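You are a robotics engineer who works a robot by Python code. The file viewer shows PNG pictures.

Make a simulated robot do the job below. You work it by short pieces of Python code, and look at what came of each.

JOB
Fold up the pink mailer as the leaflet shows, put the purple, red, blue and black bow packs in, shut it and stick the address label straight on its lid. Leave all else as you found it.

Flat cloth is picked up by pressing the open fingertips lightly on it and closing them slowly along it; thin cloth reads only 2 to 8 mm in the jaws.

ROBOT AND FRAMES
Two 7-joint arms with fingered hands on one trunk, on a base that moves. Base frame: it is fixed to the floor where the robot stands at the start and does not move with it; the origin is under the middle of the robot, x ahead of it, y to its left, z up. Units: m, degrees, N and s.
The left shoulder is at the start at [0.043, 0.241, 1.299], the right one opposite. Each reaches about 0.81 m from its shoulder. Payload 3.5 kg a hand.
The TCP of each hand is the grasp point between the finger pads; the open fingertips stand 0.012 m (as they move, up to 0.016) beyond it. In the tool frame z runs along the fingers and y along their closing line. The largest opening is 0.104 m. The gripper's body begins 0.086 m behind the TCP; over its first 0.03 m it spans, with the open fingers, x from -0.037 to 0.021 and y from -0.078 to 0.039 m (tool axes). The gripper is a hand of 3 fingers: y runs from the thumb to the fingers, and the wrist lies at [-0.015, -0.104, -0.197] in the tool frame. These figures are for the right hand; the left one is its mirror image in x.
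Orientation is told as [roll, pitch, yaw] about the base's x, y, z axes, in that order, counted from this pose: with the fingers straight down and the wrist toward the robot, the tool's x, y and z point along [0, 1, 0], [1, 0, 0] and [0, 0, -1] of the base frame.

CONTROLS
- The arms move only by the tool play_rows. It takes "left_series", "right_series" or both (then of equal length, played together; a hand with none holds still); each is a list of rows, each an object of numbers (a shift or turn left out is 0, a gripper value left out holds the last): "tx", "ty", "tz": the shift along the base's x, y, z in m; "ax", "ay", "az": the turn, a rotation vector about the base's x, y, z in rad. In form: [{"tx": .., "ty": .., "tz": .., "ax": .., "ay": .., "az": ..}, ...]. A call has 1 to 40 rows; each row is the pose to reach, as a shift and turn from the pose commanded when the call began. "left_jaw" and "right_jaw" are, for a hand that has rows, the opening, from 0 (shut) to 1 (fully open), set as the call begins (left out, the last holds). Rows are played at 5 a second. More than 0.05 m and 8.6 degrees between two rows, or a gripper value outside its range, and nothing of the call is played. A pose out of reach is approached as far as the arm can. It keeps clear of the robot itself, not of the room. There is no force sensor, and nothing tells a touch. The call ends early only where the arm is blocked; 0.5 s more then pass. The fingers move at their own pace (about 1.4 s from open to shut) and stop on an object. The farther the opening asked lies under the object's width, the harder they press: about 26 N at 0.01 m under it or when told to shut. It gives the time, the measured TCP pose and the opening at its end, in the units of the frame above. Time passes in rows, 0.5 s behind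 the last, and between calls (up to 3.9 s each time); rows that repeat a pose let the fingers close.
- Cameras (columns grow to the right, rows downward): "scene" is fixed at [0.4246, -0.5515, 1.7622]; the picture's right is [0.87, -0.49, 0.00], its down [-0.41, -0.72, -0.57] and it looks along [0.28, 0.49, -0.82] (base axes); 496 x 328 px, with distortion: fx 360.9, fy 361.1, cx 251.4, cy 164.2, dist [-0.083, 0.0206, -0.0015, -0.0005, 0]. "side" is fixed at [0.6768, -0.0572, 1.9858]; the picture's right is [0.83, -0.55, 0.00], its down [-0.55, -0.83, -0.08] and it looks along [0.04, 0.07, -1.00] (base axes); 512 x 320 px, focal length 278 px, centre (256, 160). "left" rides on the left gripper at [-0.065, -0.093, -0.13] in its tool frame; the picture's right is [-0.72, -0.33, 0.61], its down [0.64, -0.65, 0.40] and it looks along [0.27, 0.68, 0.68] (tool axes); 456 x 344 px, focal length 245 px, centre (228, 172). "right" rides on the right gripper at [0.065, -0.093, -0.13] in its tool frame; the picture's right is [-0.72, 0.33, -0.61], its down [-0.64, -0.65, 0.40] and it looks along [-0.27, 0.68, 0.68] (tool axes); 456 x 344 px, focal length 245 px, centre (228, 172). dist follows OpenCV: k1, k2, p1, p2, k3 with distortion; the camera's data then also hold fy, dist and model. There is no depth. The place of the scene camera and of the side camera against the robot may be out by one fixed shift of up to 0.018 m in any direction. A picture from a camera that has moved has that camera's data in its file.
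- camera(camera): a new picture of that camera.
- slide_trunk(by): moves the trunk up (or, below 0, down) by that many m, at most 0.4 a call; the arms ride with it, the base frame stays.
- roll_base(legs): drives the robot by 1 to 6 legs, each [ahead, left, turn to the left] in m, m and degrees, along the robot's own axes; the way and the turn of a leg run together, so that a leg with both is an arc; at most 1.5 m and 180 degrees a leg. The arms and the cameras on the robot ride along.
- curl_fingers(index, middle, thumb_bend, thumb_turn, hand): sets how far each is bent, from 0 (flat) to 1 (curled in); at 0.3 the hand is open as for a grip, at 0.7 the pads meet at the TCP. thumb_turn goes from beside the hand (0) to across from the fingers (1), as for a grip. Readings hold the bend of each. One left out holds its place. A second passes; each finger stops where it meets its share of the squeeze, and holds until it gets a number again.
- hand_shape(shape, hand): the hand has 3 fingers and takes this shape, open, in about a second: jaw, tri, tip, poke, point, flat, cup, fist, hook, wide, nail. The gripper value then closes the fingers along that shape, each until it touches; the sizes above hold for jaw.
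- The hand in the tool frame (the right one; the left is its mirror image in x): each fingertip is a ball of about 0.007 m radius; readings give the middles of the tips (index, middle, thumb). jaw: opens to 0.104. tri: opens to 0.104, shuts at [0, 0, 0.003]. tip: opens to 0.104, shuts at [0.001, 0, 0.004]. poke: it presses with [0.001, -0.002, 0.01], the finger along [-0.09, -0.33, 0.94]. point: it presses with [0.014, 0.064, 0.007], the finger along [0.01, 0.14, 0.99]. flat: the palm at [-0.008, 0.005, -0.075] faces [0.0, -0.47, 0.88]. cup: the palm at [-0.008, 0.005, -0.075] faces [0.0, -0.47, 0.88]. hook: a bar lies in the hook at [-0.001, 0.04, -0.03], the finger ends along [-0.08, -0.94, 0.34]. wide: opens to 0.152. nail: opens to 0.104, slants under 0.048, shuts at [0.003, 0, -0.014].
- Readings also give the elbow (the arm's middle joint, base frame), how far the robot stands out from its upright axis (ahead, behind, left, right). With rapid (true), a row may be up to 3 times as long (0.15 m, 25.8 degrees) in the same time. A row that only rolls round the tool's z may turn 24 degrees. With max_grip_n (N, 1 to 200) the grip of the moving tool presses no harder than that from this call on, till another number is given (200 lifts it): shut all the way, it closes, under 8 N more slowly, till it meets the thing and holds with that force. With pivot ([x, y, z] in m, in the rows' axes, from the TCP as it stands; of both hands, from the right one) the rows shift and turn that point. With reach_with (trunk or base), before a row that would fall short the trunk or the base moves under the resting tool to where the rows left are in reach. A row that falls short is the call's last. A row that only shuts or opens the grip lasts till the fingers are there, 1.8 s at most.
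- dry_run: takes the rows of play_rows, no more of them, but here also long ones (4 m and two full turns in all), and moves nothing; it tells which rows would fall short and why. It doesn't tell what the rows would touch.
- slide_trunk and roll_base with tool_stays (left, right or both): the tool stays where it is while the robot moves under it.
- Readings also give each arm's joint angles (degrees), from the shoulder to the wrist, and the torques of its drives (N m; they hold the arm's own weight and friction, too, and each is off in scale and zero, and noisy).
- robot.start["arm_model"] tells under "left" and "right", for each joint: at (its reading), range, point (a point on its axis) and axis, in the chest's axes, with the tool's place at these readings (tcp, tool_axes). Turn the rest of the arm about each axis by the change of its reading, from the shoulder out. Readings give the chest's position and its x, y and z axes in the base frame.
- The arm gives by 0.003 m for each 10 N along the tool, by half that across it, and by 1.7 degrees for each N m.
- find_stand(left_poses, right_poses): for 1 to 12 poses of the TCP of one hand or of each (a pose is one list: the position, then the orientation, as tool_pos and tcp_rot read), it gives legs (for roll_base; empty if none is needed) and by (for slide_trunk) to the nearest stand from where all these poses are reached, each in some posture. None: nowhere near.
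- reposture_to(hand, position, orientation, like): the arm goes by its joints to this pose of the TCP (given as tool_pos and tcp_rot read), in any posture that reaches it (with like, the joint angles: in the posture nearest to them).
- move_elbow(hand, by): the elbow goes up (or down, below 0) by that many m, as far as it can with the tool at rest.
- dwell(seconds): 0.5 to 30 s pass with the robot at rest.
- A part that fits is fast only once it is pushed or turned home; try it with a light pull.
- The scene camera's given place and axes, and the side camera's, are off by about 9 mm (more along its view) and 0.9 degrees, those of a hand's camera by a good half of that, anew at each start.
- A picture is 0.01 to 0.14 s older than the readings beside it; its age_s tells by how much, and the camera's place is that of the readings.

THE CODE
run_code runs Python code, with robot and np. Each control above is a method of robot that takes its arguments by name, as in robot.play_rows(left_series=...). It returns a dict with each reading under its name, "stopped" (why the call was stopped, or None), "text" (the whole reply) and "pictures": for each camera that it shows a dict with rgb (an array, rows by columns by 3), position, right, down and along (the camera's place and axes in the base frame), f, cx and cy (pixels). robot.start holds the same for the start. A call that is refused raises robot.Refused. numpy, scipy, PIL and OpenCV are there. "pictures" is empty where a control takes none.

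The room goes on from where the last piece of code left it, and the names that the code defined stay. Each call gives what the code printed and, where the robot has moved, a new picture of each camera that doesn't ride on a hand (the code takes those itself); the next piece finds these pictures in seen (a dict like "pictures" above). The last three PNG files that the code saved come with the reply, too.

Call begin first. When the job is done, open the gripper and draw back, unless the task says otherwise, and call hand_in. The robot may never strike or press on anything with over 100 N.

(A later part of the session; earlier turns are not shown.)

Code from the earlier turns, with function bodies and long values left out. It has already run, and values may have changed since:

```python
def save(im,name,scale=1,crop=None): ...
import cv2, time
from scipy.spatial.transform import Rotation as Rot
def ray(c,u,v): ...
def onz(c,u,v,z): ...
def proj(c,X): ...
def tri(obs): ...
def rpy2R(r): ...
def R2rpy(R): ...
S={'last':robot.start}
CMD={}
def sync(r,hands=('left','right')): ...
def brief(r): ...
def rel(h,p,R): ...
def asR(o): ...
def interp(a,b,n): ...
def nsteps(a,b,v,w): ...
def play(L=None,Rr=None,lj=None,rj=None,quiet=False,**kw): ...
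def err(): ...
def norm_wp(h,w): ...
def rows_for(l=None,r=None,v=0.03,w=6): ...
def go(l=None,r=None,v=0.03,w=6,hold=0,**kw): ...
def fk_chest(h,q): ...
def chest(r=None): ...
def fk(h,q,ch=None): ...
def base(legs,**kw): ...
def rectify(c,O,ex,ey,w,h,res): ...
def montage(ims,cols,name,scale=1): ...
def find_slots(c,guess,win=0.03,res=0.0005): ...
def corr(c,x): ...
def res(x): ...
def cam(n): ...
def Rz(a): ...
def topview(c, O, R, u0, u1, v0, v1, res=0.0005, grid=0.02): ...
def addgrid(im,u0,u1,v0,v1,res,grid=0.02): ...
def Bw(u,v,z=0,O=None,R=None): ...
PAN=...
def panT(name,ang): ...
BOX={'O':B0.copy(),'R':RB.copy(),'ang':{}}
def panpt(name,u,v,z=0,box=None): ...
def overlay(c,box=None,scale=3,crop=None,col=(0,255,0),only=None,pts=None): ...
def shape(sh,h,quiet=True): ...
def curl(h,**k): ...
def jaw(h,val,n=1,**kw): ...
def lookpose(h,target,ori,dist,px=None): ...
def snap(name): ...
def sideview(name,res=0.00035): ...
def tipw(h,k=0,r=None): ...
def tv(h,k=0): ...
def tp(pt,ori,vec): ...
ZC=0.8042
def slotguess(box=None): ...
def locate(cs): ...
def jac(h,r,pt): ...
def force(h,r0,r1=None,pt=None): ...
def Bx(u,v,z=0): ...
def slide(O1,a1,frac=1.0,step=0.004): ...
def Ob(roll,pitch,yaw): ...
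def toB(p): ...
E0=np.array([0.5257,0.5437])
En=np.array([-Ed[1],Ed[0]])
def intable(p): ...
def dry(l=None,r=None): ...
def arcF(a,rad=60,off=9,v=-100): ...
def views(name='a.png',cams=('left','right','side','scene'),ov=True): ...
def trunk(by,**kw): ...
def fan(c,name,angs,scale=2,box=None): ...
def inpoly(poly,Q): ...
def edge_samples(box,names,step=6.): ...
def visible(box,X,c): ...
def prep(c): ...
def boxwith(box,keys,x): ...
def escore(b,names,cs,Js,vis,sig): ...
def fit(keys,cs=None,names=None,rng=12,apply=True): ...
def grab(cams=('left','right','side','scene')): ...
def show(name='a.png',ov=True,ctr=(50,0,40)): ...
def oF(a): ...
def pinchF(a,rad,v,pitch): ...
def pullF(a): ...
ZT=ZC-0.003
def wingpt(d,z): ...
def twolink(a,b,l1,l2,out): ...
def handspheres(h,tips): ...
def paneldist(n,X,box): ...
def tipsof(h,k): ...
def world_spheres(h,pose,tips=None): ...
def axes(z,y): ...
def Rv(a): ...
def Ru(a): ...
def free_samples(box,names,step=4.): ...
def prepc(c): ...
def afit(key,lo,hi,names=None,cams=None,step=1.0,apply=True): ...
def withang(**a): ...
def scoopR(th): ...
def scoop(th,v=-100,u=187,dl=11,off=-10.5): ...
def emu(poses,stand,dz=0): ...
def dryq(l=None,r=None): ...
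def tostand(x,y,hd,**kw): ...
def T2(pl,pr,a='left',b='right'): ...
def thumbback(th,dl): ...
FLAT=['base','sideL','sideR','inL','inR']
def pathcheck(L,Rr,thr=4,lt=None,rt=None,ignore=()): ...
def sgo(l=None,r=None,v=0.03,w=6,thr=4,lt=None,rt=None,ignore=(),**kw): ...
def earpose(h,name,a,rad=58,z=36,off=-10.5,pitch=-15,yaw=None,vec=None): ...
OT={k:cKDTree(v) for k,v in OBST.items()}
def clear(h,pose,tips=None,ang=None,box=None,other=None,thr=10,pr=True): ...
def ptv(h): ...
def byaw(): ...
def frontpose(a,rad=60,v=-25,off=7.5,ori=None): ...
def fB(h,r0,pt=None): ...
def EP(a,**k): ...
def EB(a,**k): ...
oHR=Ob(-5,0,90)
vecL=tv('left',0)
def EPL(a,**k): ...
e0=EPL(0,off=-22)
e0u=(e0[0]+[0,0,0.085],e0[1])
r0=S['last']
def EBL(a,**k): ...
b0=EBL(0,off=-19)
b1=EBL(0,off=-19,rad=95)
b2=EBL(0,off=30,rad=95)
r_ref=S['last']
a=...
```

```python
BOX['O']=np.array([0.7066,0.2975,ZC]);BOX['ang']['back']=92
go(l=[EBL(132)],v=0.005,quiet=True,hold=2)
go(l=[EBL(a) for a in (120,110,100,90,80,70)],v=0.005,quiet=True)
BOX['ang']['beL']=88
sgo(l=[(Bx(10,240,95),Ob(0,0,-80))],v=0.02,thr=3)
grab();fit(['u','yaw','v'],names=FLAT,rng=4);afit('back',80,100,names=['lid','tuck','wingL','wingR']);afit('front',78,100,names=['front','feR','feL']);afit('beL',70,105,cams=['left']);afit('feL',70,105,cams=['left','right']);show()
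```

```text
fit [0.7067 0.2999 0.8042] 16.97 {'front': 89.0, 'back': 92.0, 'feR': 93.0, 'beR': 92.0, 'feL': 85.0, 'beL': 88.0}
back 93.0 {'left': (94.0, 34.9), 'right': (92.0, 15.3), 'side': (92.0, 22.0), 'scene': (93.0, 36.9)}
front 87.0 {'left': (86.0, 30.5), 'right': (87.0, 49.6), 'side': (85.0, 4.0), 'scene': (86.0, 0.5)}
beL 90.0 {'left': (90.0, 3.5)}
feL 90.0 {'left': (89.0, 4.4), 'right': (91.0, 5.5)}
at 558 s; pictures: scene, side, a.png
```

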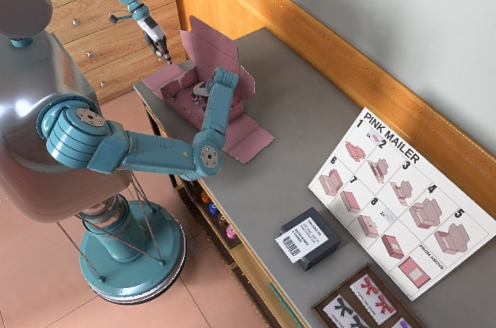

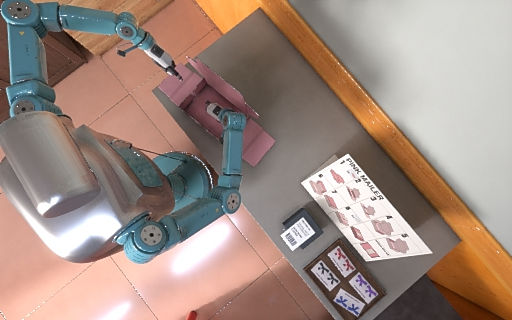

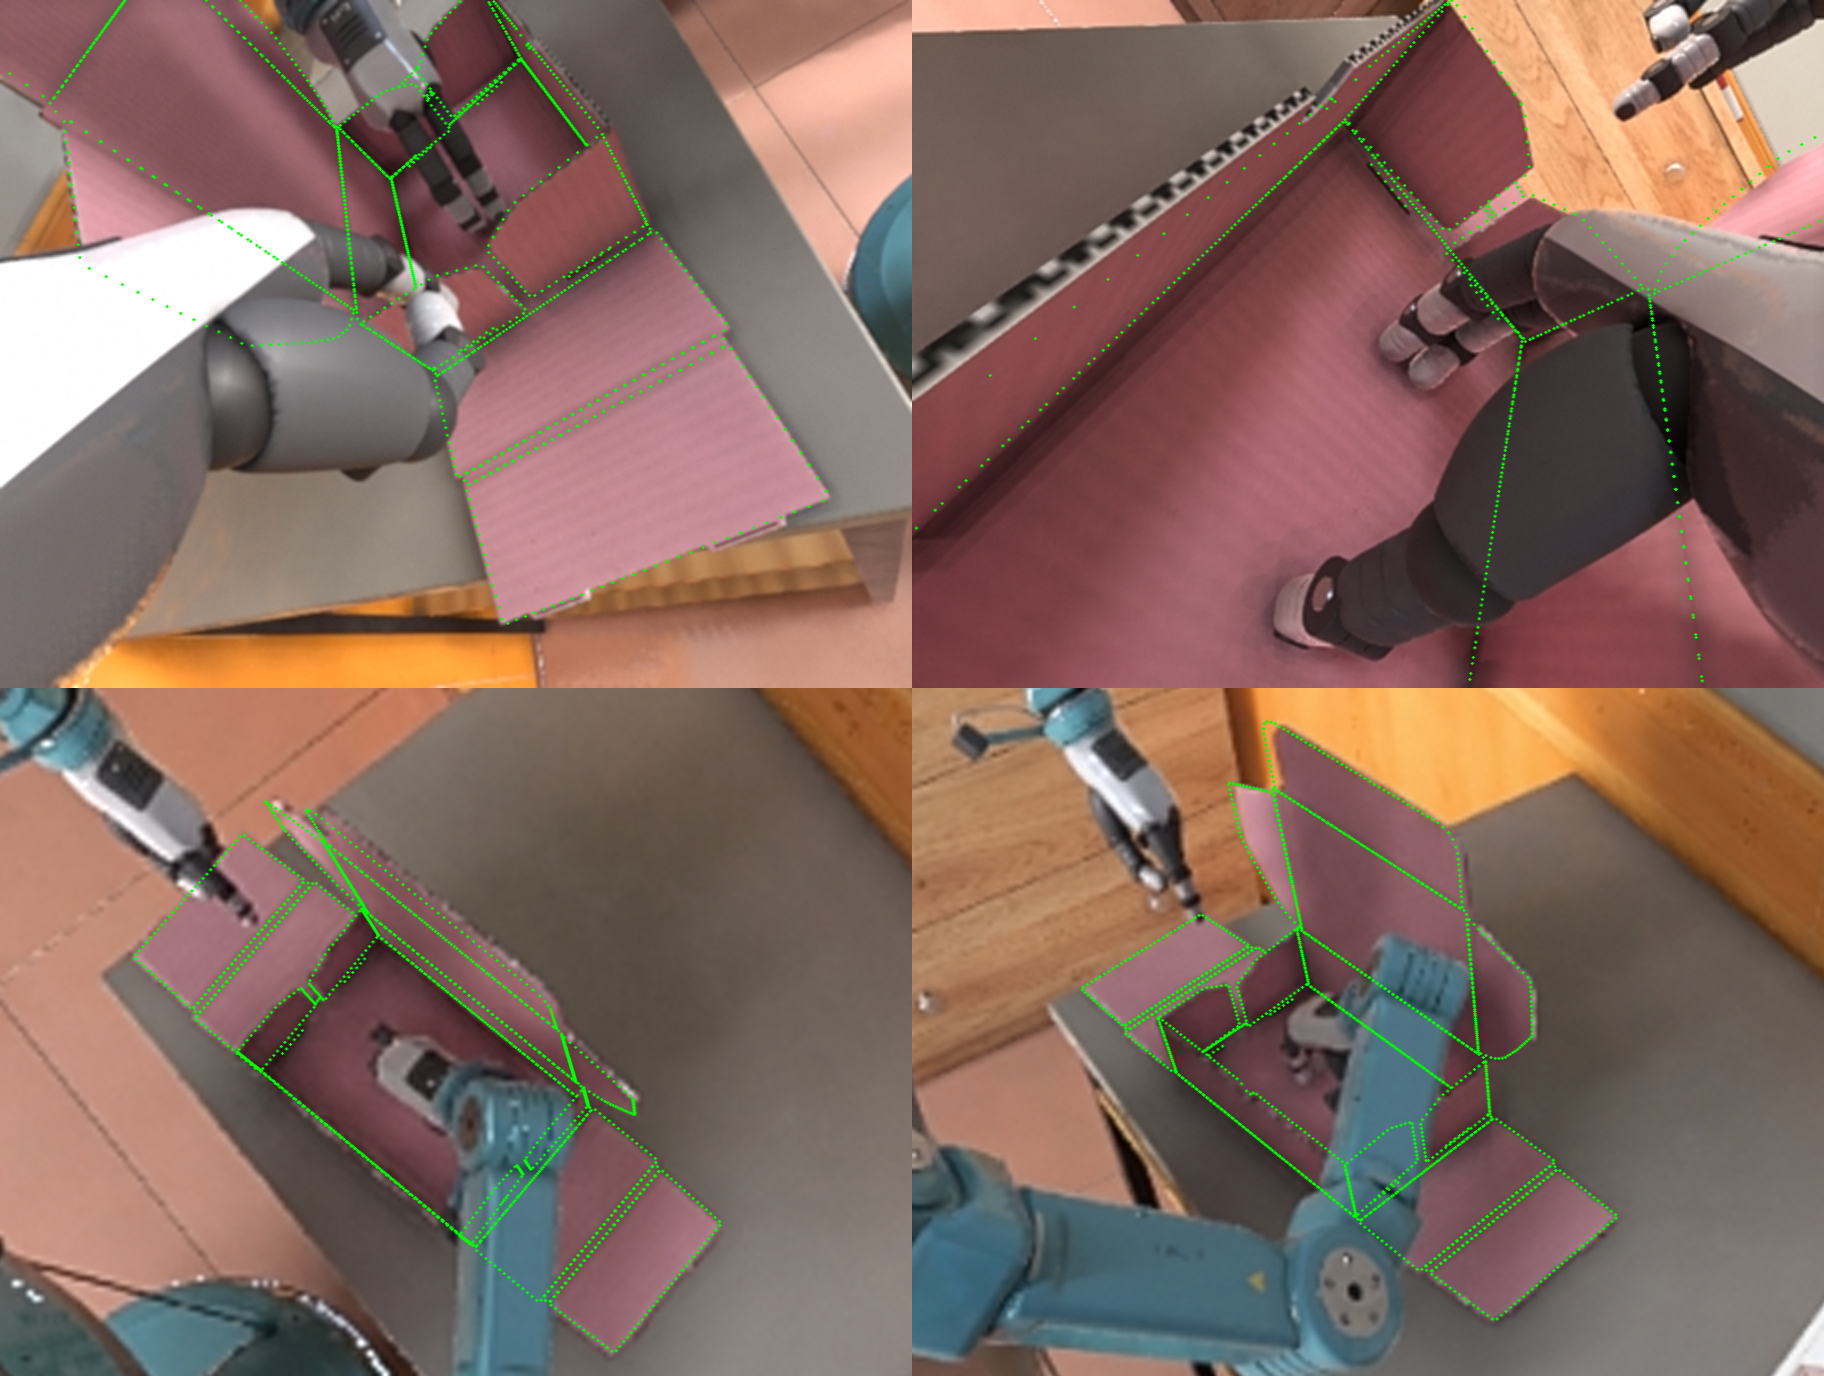

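```python
def rect(c,O,ex,ey,w,h,res=0.25,grid=10):
    # O,ex,ey in box mm; returns image with ticks
    xs=np.arange(0,w,res);ys=np.arange(0,h,res);Xg,Yg=np.meshgrid(xs,ys)
    Pp=np.array(O,float)+Xg[...,None]*np.array(ex,float)+Yg[...,None]*np.array(ey,float)
    Wp=BOX['O']+Pp.reshape(-1,3)@BOX['R'].T/1000
    uv=proj(c,Wp).reshape(*Xg.shape,2).astype(np.float32)-0.5
    im=cv2.remap(np.ascontiguousarray(c['rgb']),uv[...,0],uv[...,1],cv2.INTER_CUBIC)
    im[(((Wp-c['position'])@c['along'])<0.01).reshape(Xg.shape)]=0
    im=np.ascontiguousarray(im);ax=int(np.argmax(np.abs(ex)));ay=int(np.argmax(np.abs(ey)))
    for x in xs:
        val=O[ax]+x*ex[ax]
        if abs(val/grid-round(val/grid))<res/grid/2:
            for y in ys:
                v2=O[ay]+y*ey[ay]
                if abs(v2/grid-round(v2/grid))<res/grid/2: cv2.circle(im,(int(x/res),int(y/res)),1,(0,255,0),-1)
            if round(val/grid)%2==0: cv2.putText(im,str(int(round(val))),(int(x/res)-12,12),0,0.4,(255,255,0),1)
    for y in ys:
        v2=O[ay]+y*ey[ay]
        if abs(v2/(2*grid)-round(v2/(2*grid)))<res/grid/4: cv2.putText(im,str(int(round(v2))),(0,int(y/res)+4),0,0.4,(255,255,0),1)
    return im
ims=[rect(S['c'][n],(100,150,73),(0,-1,0),(-1,0,0),220,210) for n in('left','right')]
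montage(ims,2,'a.png')
print([np.round(toB(S['c'][n]['position'])) for n in('left','right')])
```

```text
[array([-66., 317., 222.]), array([ -77., -110.,  124.])]
at 558 s; pictures: a.png
```

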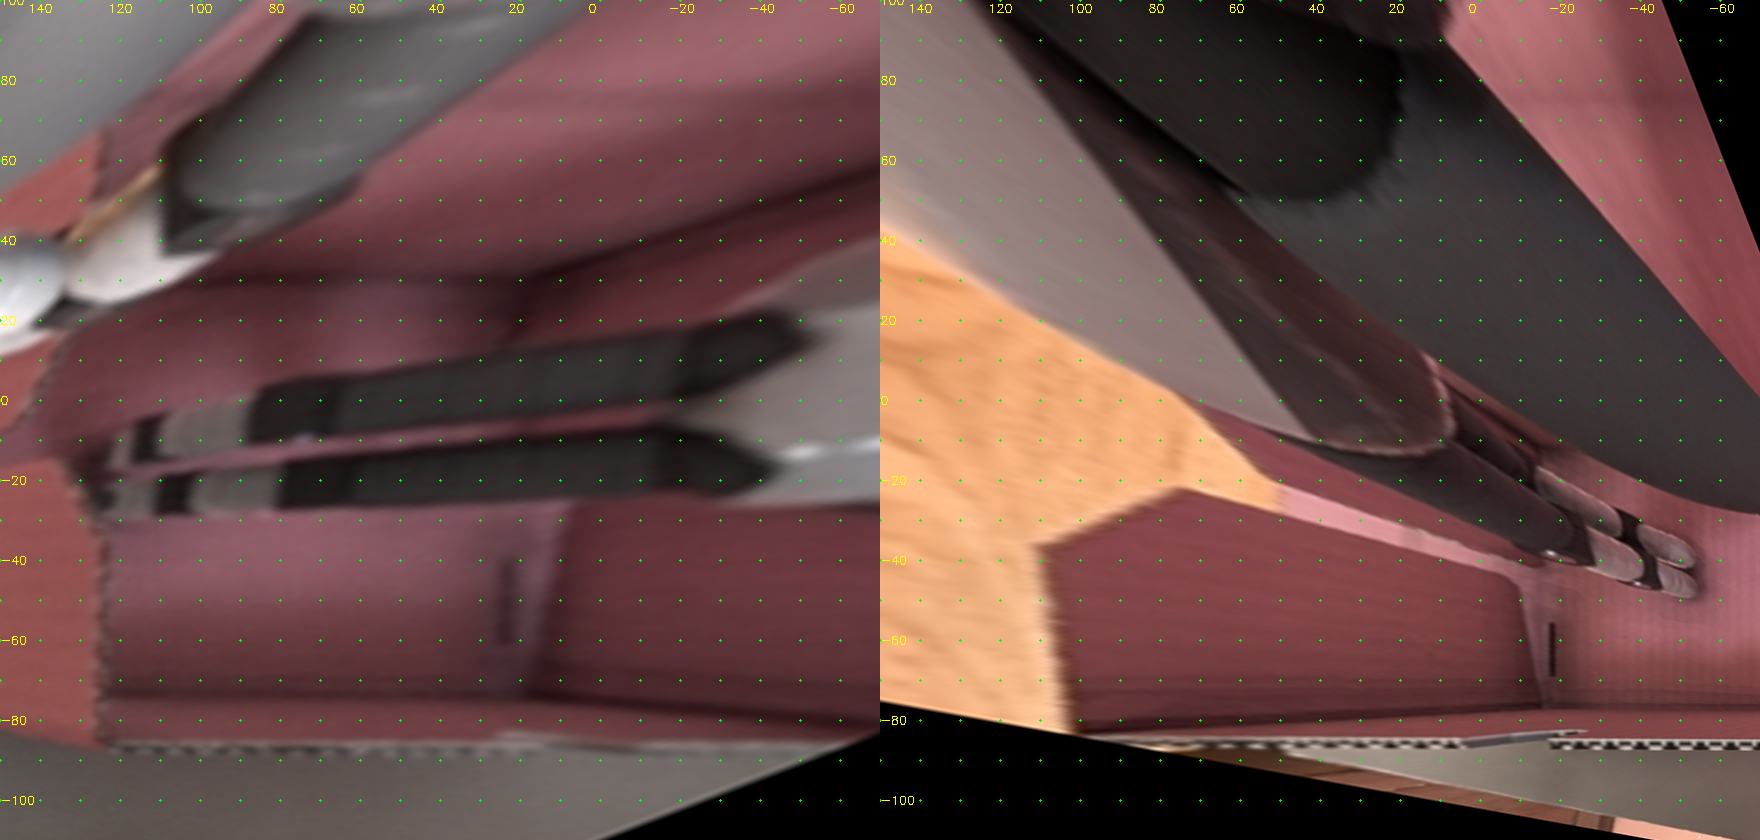

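```python
def panT(name,ang):
    par,hp,ax,_=PAN[name]
    if par is None: return np.eye(3),np.zeros(3)
    Rp,tp_=panT(par,ang);Ri=Rot.from_rotvec(np.array([*ax,0.])*np.radians(ang.get(name,0))).as_matrix();p=np.array([*hp,-1.5])
    return Rp@Ri,tp_+Rp@(p-Ri@p)
BOX['ang'].update(front=84,back=92)
fit(['u','yaw','v'],names=FLAT+['feL','beL','feR','beR'],rng=4)
afit('back',85,100,names=['lid','tuck','wingL','wingR'],apply=False)
vecL=tv('left',0)
def wallL(name,a,rad,v,off,ori):
    su=-1 if name=='front' else 1
    return tp(panpt(name,su*(79+rad),v,off,withang(**{name:a})),ori,vecL)
oB=Ob(0,0,-68);oFr=Ob(0,0,-75)
pb=wallL('back',89,62,70,7.2,oB);pb0=wallL('back',89,62,70,22,oB)
clear('left',pb,ang={**BOX['ang'],'back':89},other=(CMD['right'],None),thr=20);clear('left',pb0,other=(CMD['right'],None),thr=20)
pf=wallL('front',90,60,70,-10.2,oFr);pf0=wallL('front',84,60,70,-20,oFr)
clear('left',pf,ang={**BOX['ang'],'front':90},other=(CMD['right'],None),thr=20);clear('left',pf0,other=(CMD['right'],None),thr=20)
print(dryq(l=[pb0,pb,pf0,pf]))
```

```text
fit [0.7069 0.2999 0.8042] 16.97 {'front': 84.0, 'back': 92.0, 'feR': 93.0, 'beR': 92.0, 'feL': 90.0, 'beL': 90.0}
back 92.0 {'left': (93.0, 34.0), 'right': (91.0, 15.6), 'side': (91.0, 21.6), 'scene': (92.0, 32.5)}
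   l palm/lid:-12.0 palm/wingL:-10.9 mid1/lid:-8.5 mid1/wingL:-8.5 mid2/wingL:-7.5 mid2/lid:-6.9 cuff/wingL:-2.5 idxT/back:-0.0 idx2/back:0.4
   l palm/lid:-5.7 palm/wingL:-4.5 mid1/lid:-2.2 mid1/wingL:-0.7 mid2/lid:1.1 mid2/wingL:1.1 cuff/wingL:1.4 thb1/beL:10.4 idx1/lid:10.7
   l idx2/front:0.3 idxT/front:0.4 mid1/front:9.4 mid2/front:10.4 mid1/feL:12.5 mid2/feL:13.5 idx1/front:13.8 thbT/front:15.0 thb1/front:17.0
   l mid1/front:7.3 mid2/front:8.3 idx2/front:8.8 idxT/front:10.2 mid1/feL:10.8 mid2/feL:11.8 idx1/front:16.7
OK
at 558 s; pictures: scene, side
```

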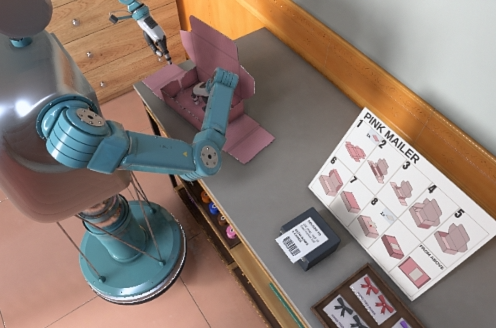

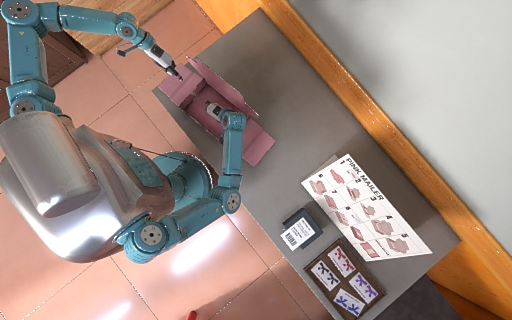

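```python
oB=Ob(14,0,-62)
pb=wallL('back',89,62,72,7.2,oB);pb0=wallL('back',89,62,72,24,oB)
clear('left',pb,ang={**BOX['ang'],'back':89},other=(CMD['right'],None),thr=20);clear('left',pb0,other=(CMD['right'],None),thr=20)
pf=wallL('front',90.5,60,70,-10.2,oFr)
upz=lambda p,dz:(p[0]+[0,0,dz],p[1])
sgo(l=[(Bx(-20,220,120),None),upz(pf0,0.06),pf0],v=0.02,thr=4)
go(l=[pf],v=0.002,quiet=True,hold=2);print(np.round(toB(tipw('left')),1))
go(l=[pf0],v=0.004,quiet=True)
BOX['ang']['front']=90
sgo(l=[upz(pf0,0.05),upz(pb0,0.05),pb0],v=0.02,thr=3)
go(l=[pb],v=0.002,quiet=True,hold=2);print(np.round(toB(tipw('left')),1))
go(l=[pb0],v=0.004,quiet=True)
BOX['ang']['back']=89
sgo(l=[upz(pb0,0.05),(Bx(10,240,110),Ob(0,0,-80))],v=0.02,thr=3)
grab();afit('back',82,100,names=['lid','tuck','wingL','wingR'])
ims=[rect(S['c'][n],(100,150,71.5),(0,-1,0),(-1,0,0),220,210) for n in('left','right')]
montage(ims,2,'a.png')
```

```text
l idxT/back:-0.0 mid1/lid:1.9 mid1/wingL:1.9 idx2/back:2.8 idx2/lid:2.8 mid2/lid:2.9 mid2/wingL:2.9 idxT/lid:5.9 thb1/beL:7.2
   l thb1/beL:10.7 thbT/beL:12.2 idxT/back:13.5 mid1/lid:13.6 mid1/wingL:13.6 mid2/lid:14.6 mid2/wingL:14.6 idxT/lid:15.7 idx2/back:15.8
[-89.1  69.9  58.2]
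[72.1 72.7 59. ]
back 91.0 {'left': (91.0, 39.1), 'right': (90.0, 14.2), 'side': (91.0, 26.2), 'scene': (91.0, 37.1)}
at 575 s; pictures: scene, side, a.png
```

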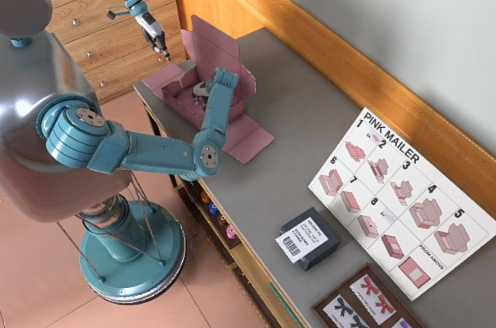

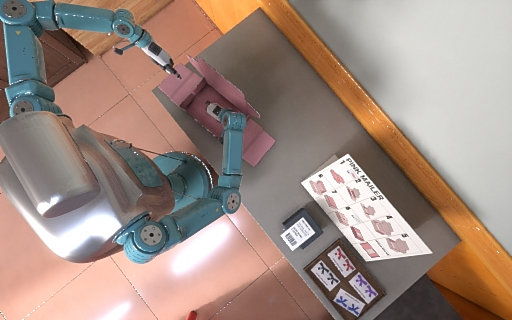

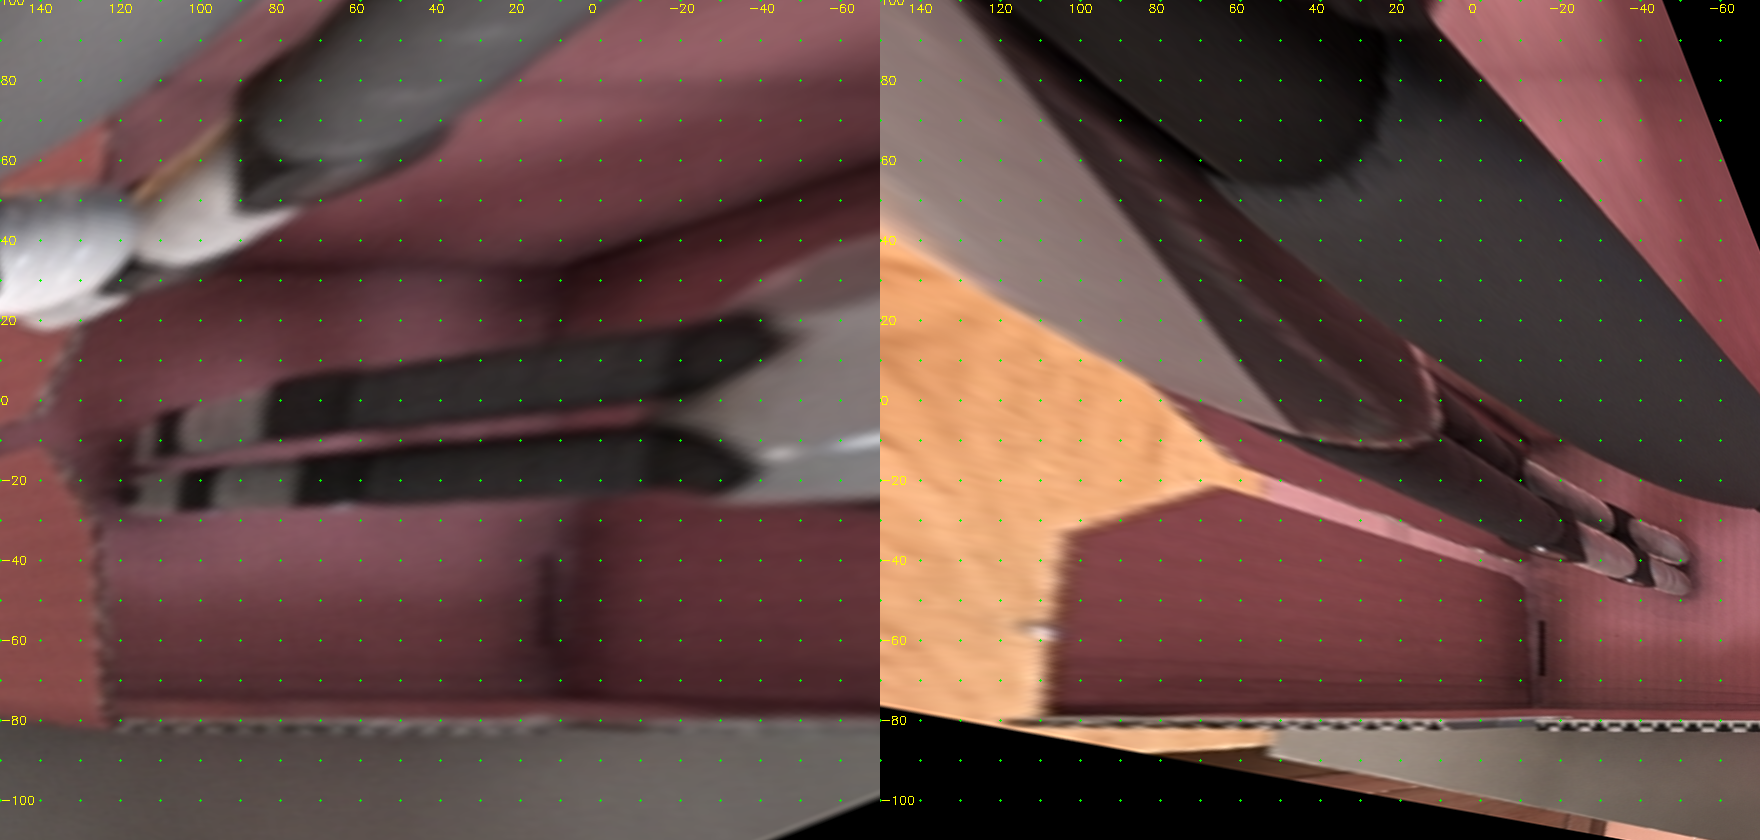

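```python
BOX['ang'].update(front=88.5,back=91)
pb=wallL('back',84,62,72,7.2,oB)
sgo(l=[upz(pb0,0.05),pb0],v=0.02,thr=3)
go(l=[pb],v=0.002,quiet=True,hold=2);print(np.round(toB(tipw('left')),1))
grab();afit('back',78,100,names=['lid','tuck','wingL','wingR'])
go(l=[pb0],v=0.003,quiet=True)
grab();afit('back',82,100,names=['lid','tuck','wingL','wingR'],step=0.5)
sgo(l=[upz(pb0,0.05),(Bx(10,260,110),Ob(0,0,-80))],v=0.02,thr=3)
grab();afit('back',82,100,names=['lid','tuck','wingL','wingR'],step=0.5)
im=rect(S['c']['left'],(140,330,-3),(0,-1,0),(-1,0,0),230,300,res=0.33)
save(im,'a.png')
```

```text
[76.3 71.2 61.6]
back 86.0 {'left': (86.0, 7.1), 'right': (100.0, 3.8), 'side': (86.0, 31.6), 'scene': (86.0, 34.3)}
back 86.5 {'left': (90.5, 7.2), 'right': (98.0, 3.6), 'side': (86.0, 28.5), 'scene': (86.5, 33.3)}
back 86.5 {'left': (86.5, 36.8), 'right': (85.0, 11.1), 'side': (86.0, 26.9), 'scene': (86.5, 36.2)}
at 584 s; pictures: scene, side, a.png
```

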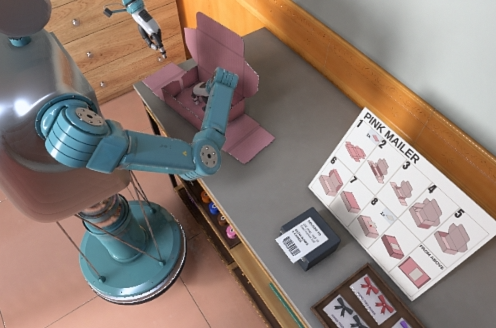

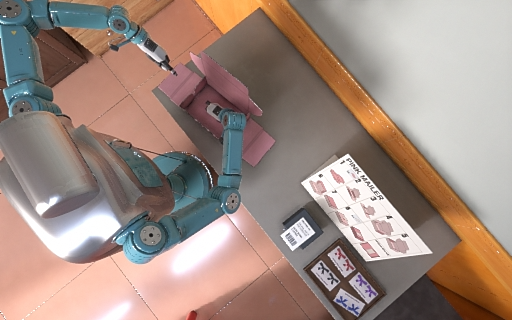

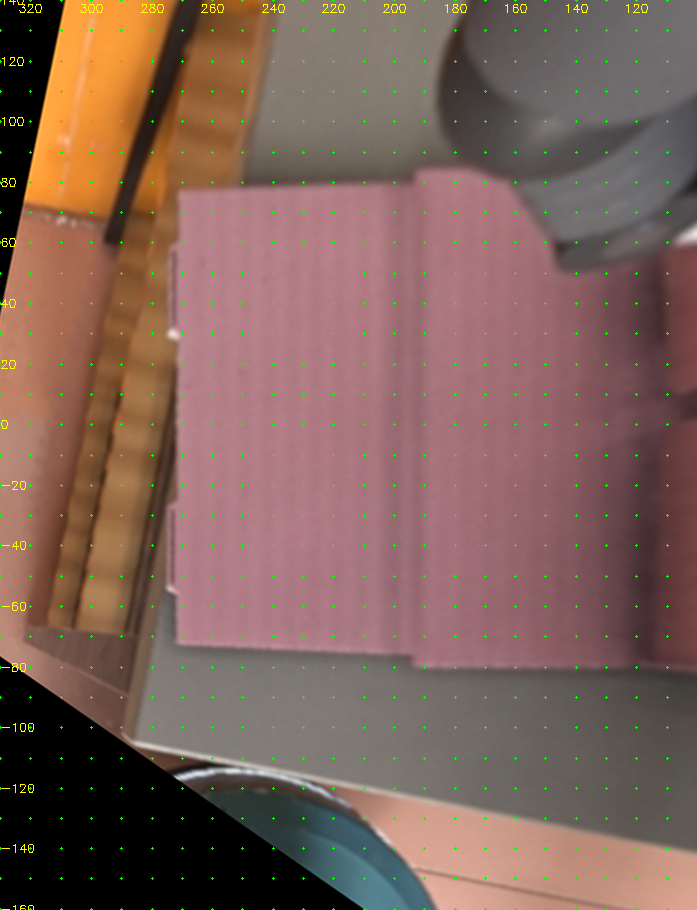

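```python
pL0=Bx(-104,286,-3);pL1=Bx(90,247,-3);print(pL0,pL1)
def oSide(sg,tilt,yaw):  # finger points toward the box from side sg (+1 left), tilt below horizontal, yaw toward +u
    t,y=np.radians([tilt,yaw]);z=np.array([np.sin(y)*np.cos(t),-sg*np.cos(y)*np.cos(t),-np.sin(t)]);yy=np.array([np.cos(y),sg*np.sin(y),0]);return axes(z,yy)
def flap(h,th,rad,u,off,ori,vec,**ang):
    s='L' if h=='left' else 'R';sg=1 if h=='left' else -1
    return tp(panpt('side'+s,u,sg*(124+rad),off,withang(**{'side'+s:th})),ori,vec)
o1=oSide(1,12,10)
path=[(0,175,60,-16),(0,141,60,-16),(0,141,60,-10.2),(8,140,58,-10.2),(14,120,50,-10.2),(22,95,40,-10.2),(32,72,30,-10.2),(45,64,20,-10.2),(60,63,15,-10.2),(75,63,15,-10.2),(90,63,15,-10.2)]
W=[]
for th,rad,u,off in path:
    p=flap('left',th,rad,u,off,oSide(1,12 if th<45 else 12+(th-45)*0.4,10),vecL);W.append(p)
    print(th,rad,end='');clear('left',p,ang={**BOX['ang'],'sideL':th},other=(CMD['right'],None),thr=9)
pre=[(Bx(-20,330,110),Ob(0,0,-70)),(W[0][0]+BOX['R']@np.array([0,0.02,0.08]),W[0][1])]
print(dryq(l=pre+W))
```

```text
[0.524  0.5431 0.8012] [0.7209 0.5625 0.8012]
0 175   l cuff/TABLE:-28.0 palm/TABLE:-14.0 thb0/TABLE:-14.0 thb1/TABLE:-10.0 idx1/TABLE:-8.5 mid1/TABLE:-8.5 thbT/TABLE:-8.5 idx2/TABLE:-7.5 mid2/TABLE:-7.5
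0 141   l cuff/TABLE:-34.6 palm/TABLE:-14.0 thb0/TABLE:-14.0 thb1/TABLE:-10.0 idx1/TABLE:-8.5 mid1/TABLE:-8.5 thbT/TABLE:-8.5 idx2/TABLE:-7.5 mid2/TABLE:-7.5
0 141   l cuff/TABLE:-34.6 palm/TABLE:-14.0 thb0/TABLE:-9.8 thb1/TABLE:-8.6 idx1/TABLE:-8.5 mid1/TABLE:-8.5 idx2/TABLE:-7.5 mid2/TABLE:-7.5 idxT/TABLE:-7.2
8 140   l cuff/TABLE:-21.5 mid1/TABLE:-8.5 mid2/TABLE:-7.5 midT/TABLE:-6.4 palm/TABLE:-5.7 thb1/inL:-5.4 thbT/inL:-3.9 idx2/inL:-1.4 idxT/inL:-0.7
14 120   l cuff/TABLE:-11.1 thb1/inL:-7.3 thbT/inL:-5.8 mid1/TABLE:-3.9 mid2/TABLE:-2.9 idxT/inL:-0.8 idx2/inL:-0.5 idx1/inL:-0.1 thb0/inL:-0.0
22 95   l thb1/inL:-5.0 thbT/inL:-3.5 cuff/TABLE:-3.1 thb0/inL:-1.3 idxT/inL:-0.9 idx2/inL:0.7 mid1/TABLE:3.0 idx1/inL:3.9 mid2/TABLE:4.0
32 72   l thb1/inL:-2.1 idxT/sideL:-0.9 idxT/stripL:-0.8 thbT/inL:-0.6 cuff/TABLE:1.7 thb1/stripL:1.8 idx2/inL:2.1 idx2/stripL:2.1 idxT/inL:3.1
45 64   l idxT/sideL:-1.0 thb1/inL:1.7 thb1/stripL:1.7 thbT/inL:3.2 thbT/stripL:3.2 idxT/stripL:3.7 idx2/sideL:3.8 thb1/sideL:3.8 idx2/stripL:3.9
60 63   l idxT/sideL:-0.9 thb1/inL:3.7 thb1/stripL:3.7 idxT/stripL:4.4 idx2/sideL:4.8 thb1/sideL:5.0 thbT/inL:5.2 thbT/stripL:5.2 idx2/stripL:5.3
75 63   l idxT/sideL:-0.9 idxT/stripL:4.3 idx2/sideL:5.8 thb1/inL:5.9 thb1/stripL:5.9 idx2/stripL:6.4 thb1/sideL:7.0 thbT/inL:7.4 thbT/stripL:7.4
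90 63   l idxT/sideL:-0.8 idxT/beL:3.2 idxT/stripL:4.2 idx2/sideL:6.7 idx2/stripL:7.5 thb1/stripL:8.2 thb1/inL:8.3
OK
at 584 s; pictures: scene, side
```

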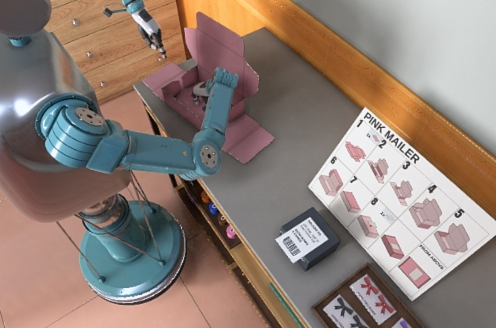

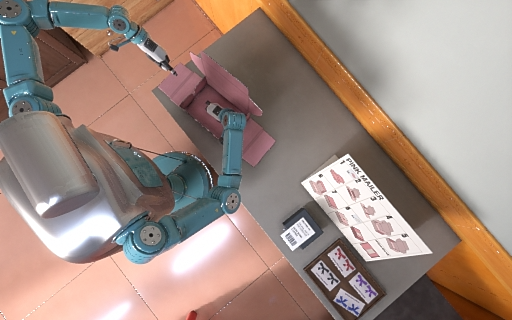

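```python
EL0=pL0[:2];ELn=np.array([0.1010,-0.9949])   # inward normal of the table's left end
def clear(h,pose,tips=None,ang=None,box=None,other=None,thr=10,pr=True):
    box=dict(box or BOX)
    if ang is not None: box['ang']={**box['ang'],**ang}
    X,Rd,N=world_spheres(h,pose,tips);out=[]
    ds={n:paneldist(n,X,box)-Rd*1000 for n in PAN}
    ds['TABLE']=np.sqrt(np.maximum(-(X[:,:2]-E0)@En,0)**2+np.maximum(-(X[:,:2]-EL0)@ELn,0)**2+np.maximum(X[:,2]-ZT,0)**2)*1000-Rd*1000
    if other is not None:
        X2,R2,N2=world_spheres('left' if h=='right' else 'right',*other);D=np.linalg.norm(X[:,None]-X2[None],axis=2)-R2[None];ds['OTHER']=(D.min(1)-Rd)*1000
    for k,t in OT.items(): ds[k]=(t.query(X)[0]-Rd)*1000-8
    for n,d in ds.items():
        for part in np.unique(N[d<thr]): out.append((round(float(d[N==part].min()),1),str(part),n))
    out.sort()
    if pr: print('  ',h[0],' '.join(f'{p}/{n}:{d}' for d,p,n in out[:7]))
    return out
def oSide(sg,tilt,yaw,roll=0):
    t,y,ro=np.radians([tilt,yaw,roll]);z=np.array([np.sin(y)*np.cos(t),-sg*np.cos(y)*np.cos(t),-np.sin(t)]);yy=np.array([np.cos(y)*np.cos(ro),sg*np.sin(y)*np.cos(ro),np.sin(ro)]);return axes(z,yy)
path=[(0,175,60,-17),(0,142,60,-17),(0,142,60,-11),(8,141,58,-11),(14,125,50,-11),(22,100,40,-11),(32,74,30,-11),(45,64,22,-11),(60,62,20,-11),(75,62,20,-11),(90,62,20,-11)]
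W=[]
for th,rad,u,off in path:
    p=flap('left',th,rad,u,off,oSide(1,12 if th<22 else 12+(th-22)*0.35,5,18),vecL);W.append(p)
    print(th,rad,end='');clear('left',p,ang={**BOX['ang'],'sideL':th},other=(CMD['right'],None),thr=9)
pre=[(Bx(-20,330,110),Ob(0,0,-70)),(W[0][0]+BOX['R']@np.array([0,0.02,0.08]),W[0][1])]
print(dryq(l=pre+W))
```

```text
0 175   l 
0 142   l idxT/TABLE:4.0 idx2/inL:5.4 idxT/inL:6.1
0 142   l idx2/inL:-0.6 idxT/inL:0.1 idxT/TABLE:4.0 thbT/inL:8.4
8 141   l idxT/inL:-0.1 idx2/inL:0.6 idxT/TABLE:8.9
14 125   l idxT/inL:-0.1 idx2/inL:1.4 thbT/inL:5.3 idx1/inL:5.4 thb1/TABLE:6.3 thbT/TABLE:7.8
22 100   l mid2/TABLE:-6.2 mid1/TABLE:-5.4 idxT/inL:-0.2 midT/TABLE:1.8 idx2/inL:2.6 thb0/TABLE:5.5 thbT/inL:8.5
32 74   l midT/TABLE:-1.3 mid2/TABLE:-1.0 mid1/TABLE:-0.5 idxT/sideL:-0.3 idxT/stripL:-0.3 idxT/inL:2.2 idx2/inL:3.5
45 64   l idxT/sideL:-0.3 idxT/stripL:4.2 idx2/sideL:4.6 idx2/stripL:4.7 idx2/inL:7.2 cuff/TABLE:7.8
60 62   l idxT/sideL:-0.3 idxT/stripL:5.7 idx2/sideL:5.8 idx2/stripL:6.4
75 62   l idxT/sideL:-0.3 idxT/stripL:5.5 idx2/sideL:6.9 idx2/stripL:7.7
90 62   l idxT/sideL:-0.2 idxT/beL:3.8 idxT/stripL:5.3 idx2/sideL:7.8 idx2/stripL:8.9
OK
at 584 s; pictures: scene, side
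```

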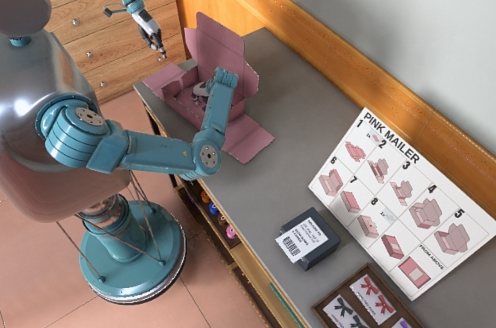

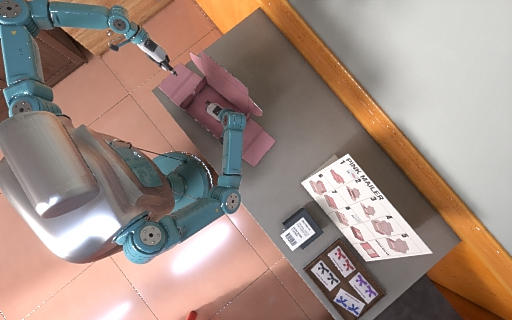

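```python
path=[(0,175,60,-17,12,18),(0,142,60,-17,12,18),(0,142,60,-11,12,18),(8,141,58,-11,12,18),(15,135,52,-11,12,17),(25,120,45,-11,14,14),(35,100,35,-11,17,12),(45,80,28,-11,20,10),(55,66,22,-11,24,8),(70,62,20,-11,28,6),(82,62,20,-11,32,5),(90,62,20,-11,34,5)]
W=[]
for th,rad,u,off,ti,ro in path:
    p=flap('left',th,rad,u,off,oSide(1,ti,5,ro),vecL);W.append(p)
    print(th,rad,end='');clear('left',p,ang={**BOX['ang'],'sideL':th},other=(CMD['right'],None),thr=7)
go(r=[(Bx(0,-20,18),oHR),(Bx(0,-44,18),oHR)],v=0.006,quiet=True)
clear('right',(Bx(0,-44,10),oHR),thr=15)
go(r=[(Bx(0,-44,0),oHR)],v=0.004,quiet=True)
pre=[(Bx(-20,330,110),Ob(0,0,-70)),(W[0][0]+BOX['R']@np.array([0,0.02,0.08]),W[0][1])]
sgo(l=pre+[W[0]],v=0.025,thr=5)
brief(S['last']);print(np.round(toB(tipw('left')),1))
grab();show()
```

```text
0 175   l 
0 142   l idxT/TABLE:4.0 idx2/inL:5.4 idxT/inL:6.1
0 142   l idx2/inL:-0.6 idxT/inL:0.1 idxT/TABLE:4.0
8 141   l idxT/inL:-0.1 idx2/inL:0.6
15 135   l idxT/inL:-0.2 idx2/inL:1.5 thbT/inL:7.0
25 120   l idxT/inL:-0.2 idx2/inL:2.5 thbT/inL:6.7
35 100   l idxT/inL:-0.3 idx2/inL:3.4
45 80   l idxT/inL:-0.3 idxT/stripL:-0.3 idxT/sideL:2.5 idx2/inL:4.2 idx2/stripL:6.6
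55 66   l idxT/sideL:-0.3 idxT/stripL:2.7 idx2/sideL:4.9 idx2/stripL:4.9 idx2/inL:6.5
70 62   l idxT/sideL:-0.2 idxT/stripL:5.6 idx2/sideL:6.2 idx2/stripL:6.8
82 62   l idxT/sideL:-0.2 idxT/stripL:5.5
90 62   l idxT/sideL:-0.1 idxT/beL:3.9 idxT/stripL:5.4
   r idxT/base:-1.7 thbT/base:-0.9 midT/base:-0.4 idxT/TABLE:1.3 thbT/TABLE:2.1 midT/TABLE:2.6 thb1/feR:3.6
t=593.4 stopped=None
 left: [0.6245 0.5887 0.7573] [-77.4, -17.4, 17.7] gap 0.0001 q [13.9, 29.1, -4.8, 37.3, 144.8, -74.0, -63.6]
 right: [0.7209 0.2595 0.8139] [-5.4, -0.4, 106.8] gap 0.0805 q [49.0, 16.4, -50.8, 78.7, 69.9, -72.0, -60.5]
[ 60.7 298.  -15.4]
at 593 s; pictures: scene, side, a.png
```

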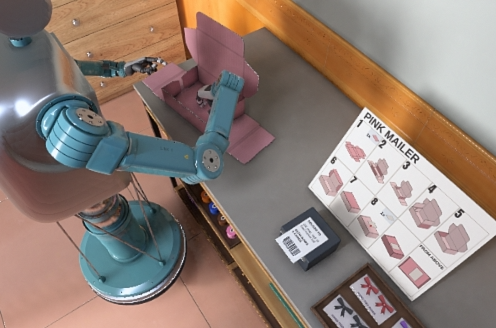

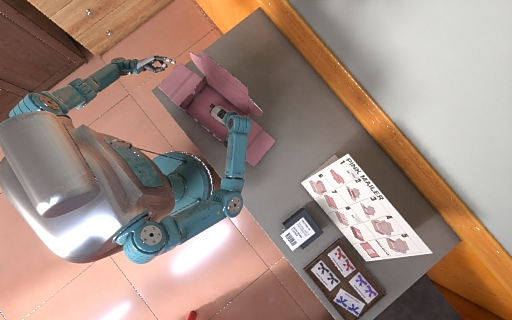

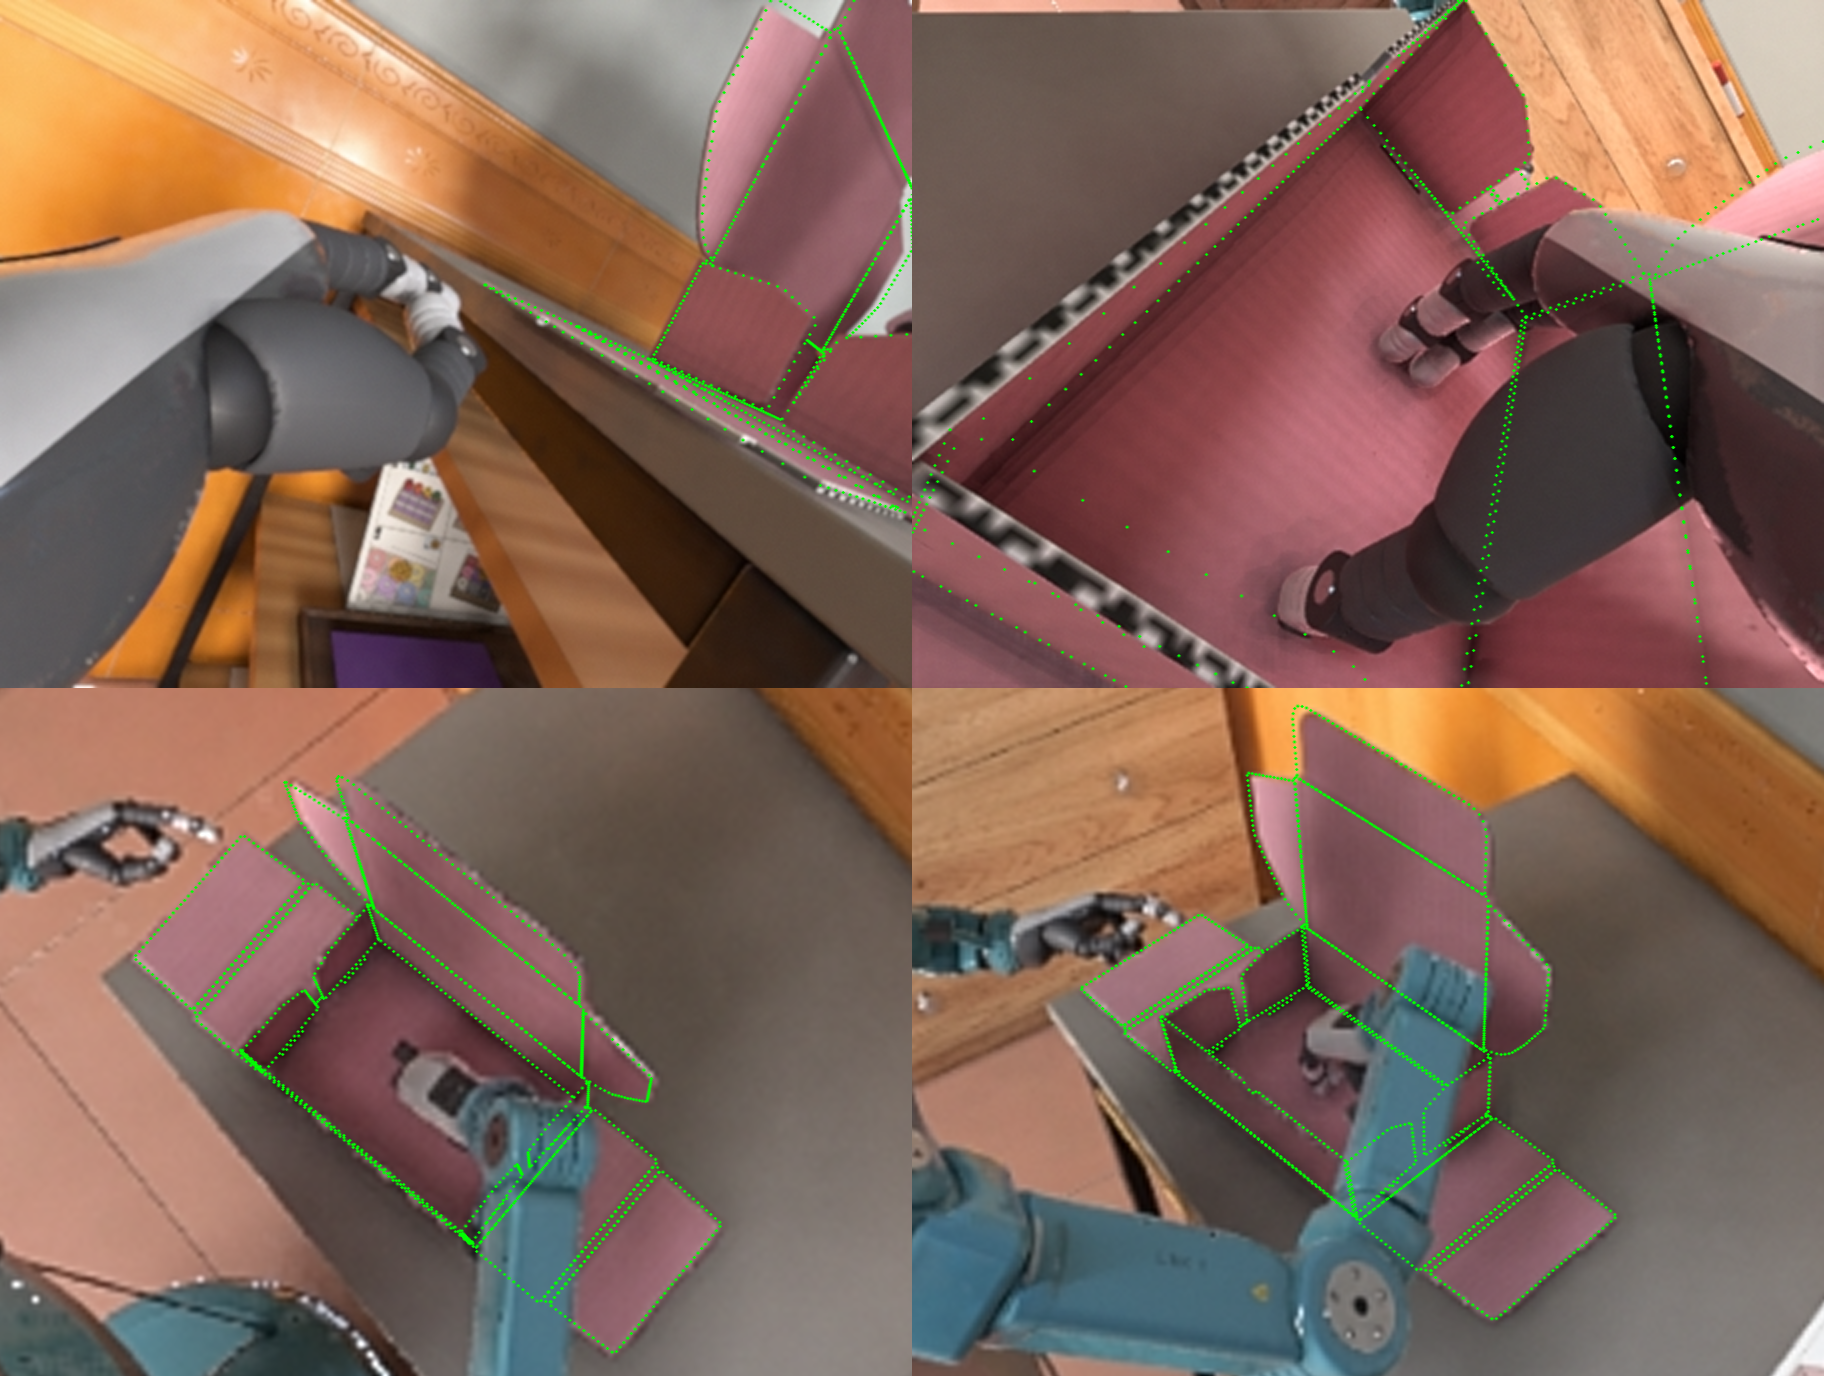

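```python
r_ref=S['last']
for i in range(1,8):
    go(l=[W[i]],v=0.008,w=4,quiet=True)
    f=fB('left',r_ref);print(path[i][:2],f,np.round(toB(tipw('left')),1),S['last']['left_bend'],S['last']['stopped'])
    if np.linalg.norm(f)>9 or S['last']['stopped']: break
grab();fit(['u','yaw','v'],names=['base','sideR','inR','front'],rng=4,apply=False);afit('sideL',0,70,names=['sideL','inL']);show()
```

```text
(0, 142) [-0.3  1.1 -0.1] [ 60.9 263.8 -14.6] [0.29, 1.0, 0.98, 0.87] None
(0, 142) [-0.6  1.4 -0.3] [ 61.7 264.3  -9.7] [0.29, 1.0, 0.98, 0.87] None
(8, 141) [-1.1  1.6 -0.6] [ 60.5 263.4  10.1] [0.29, 1.0, 0.98, 0.87] None
(15, 135) [-0.9  1.8 -0.6] [ 55.8 256.6  25.2] [0.29, 1.0, 0.98, 0.87] None
(25, 120) [-0.1  0.8 -1. ] [ 46.6 235.3  42.1] [0.28, 1.0, 0.98, 0.87] None
(35, 100) [-0.7  2.2 -0.5] [ 35.6 212.   47.9] [0.3, 1.0, 0.98, 0.87] None
(45, 80) [-0.7  2.  -0.5] [ 30.4 187.2  50.4] [0.28, 1.0, 0.98, 0.87] None
fit [0.706  0.2997 0.8042] 18.07 {'front': 88.5, 'back': 86.5, 'feR': 93.0, 'beR': 92.0, 'feL': 90.0, 'beL': 90.0}
sideL 48.0 {'left': (48.0, 43.6), 'right': (48.0, 30.2), 'side': (47.0, 4.4), 'scene': (49.0, 12.6)}
at 602 s; pictures: scene, side, a.png
```

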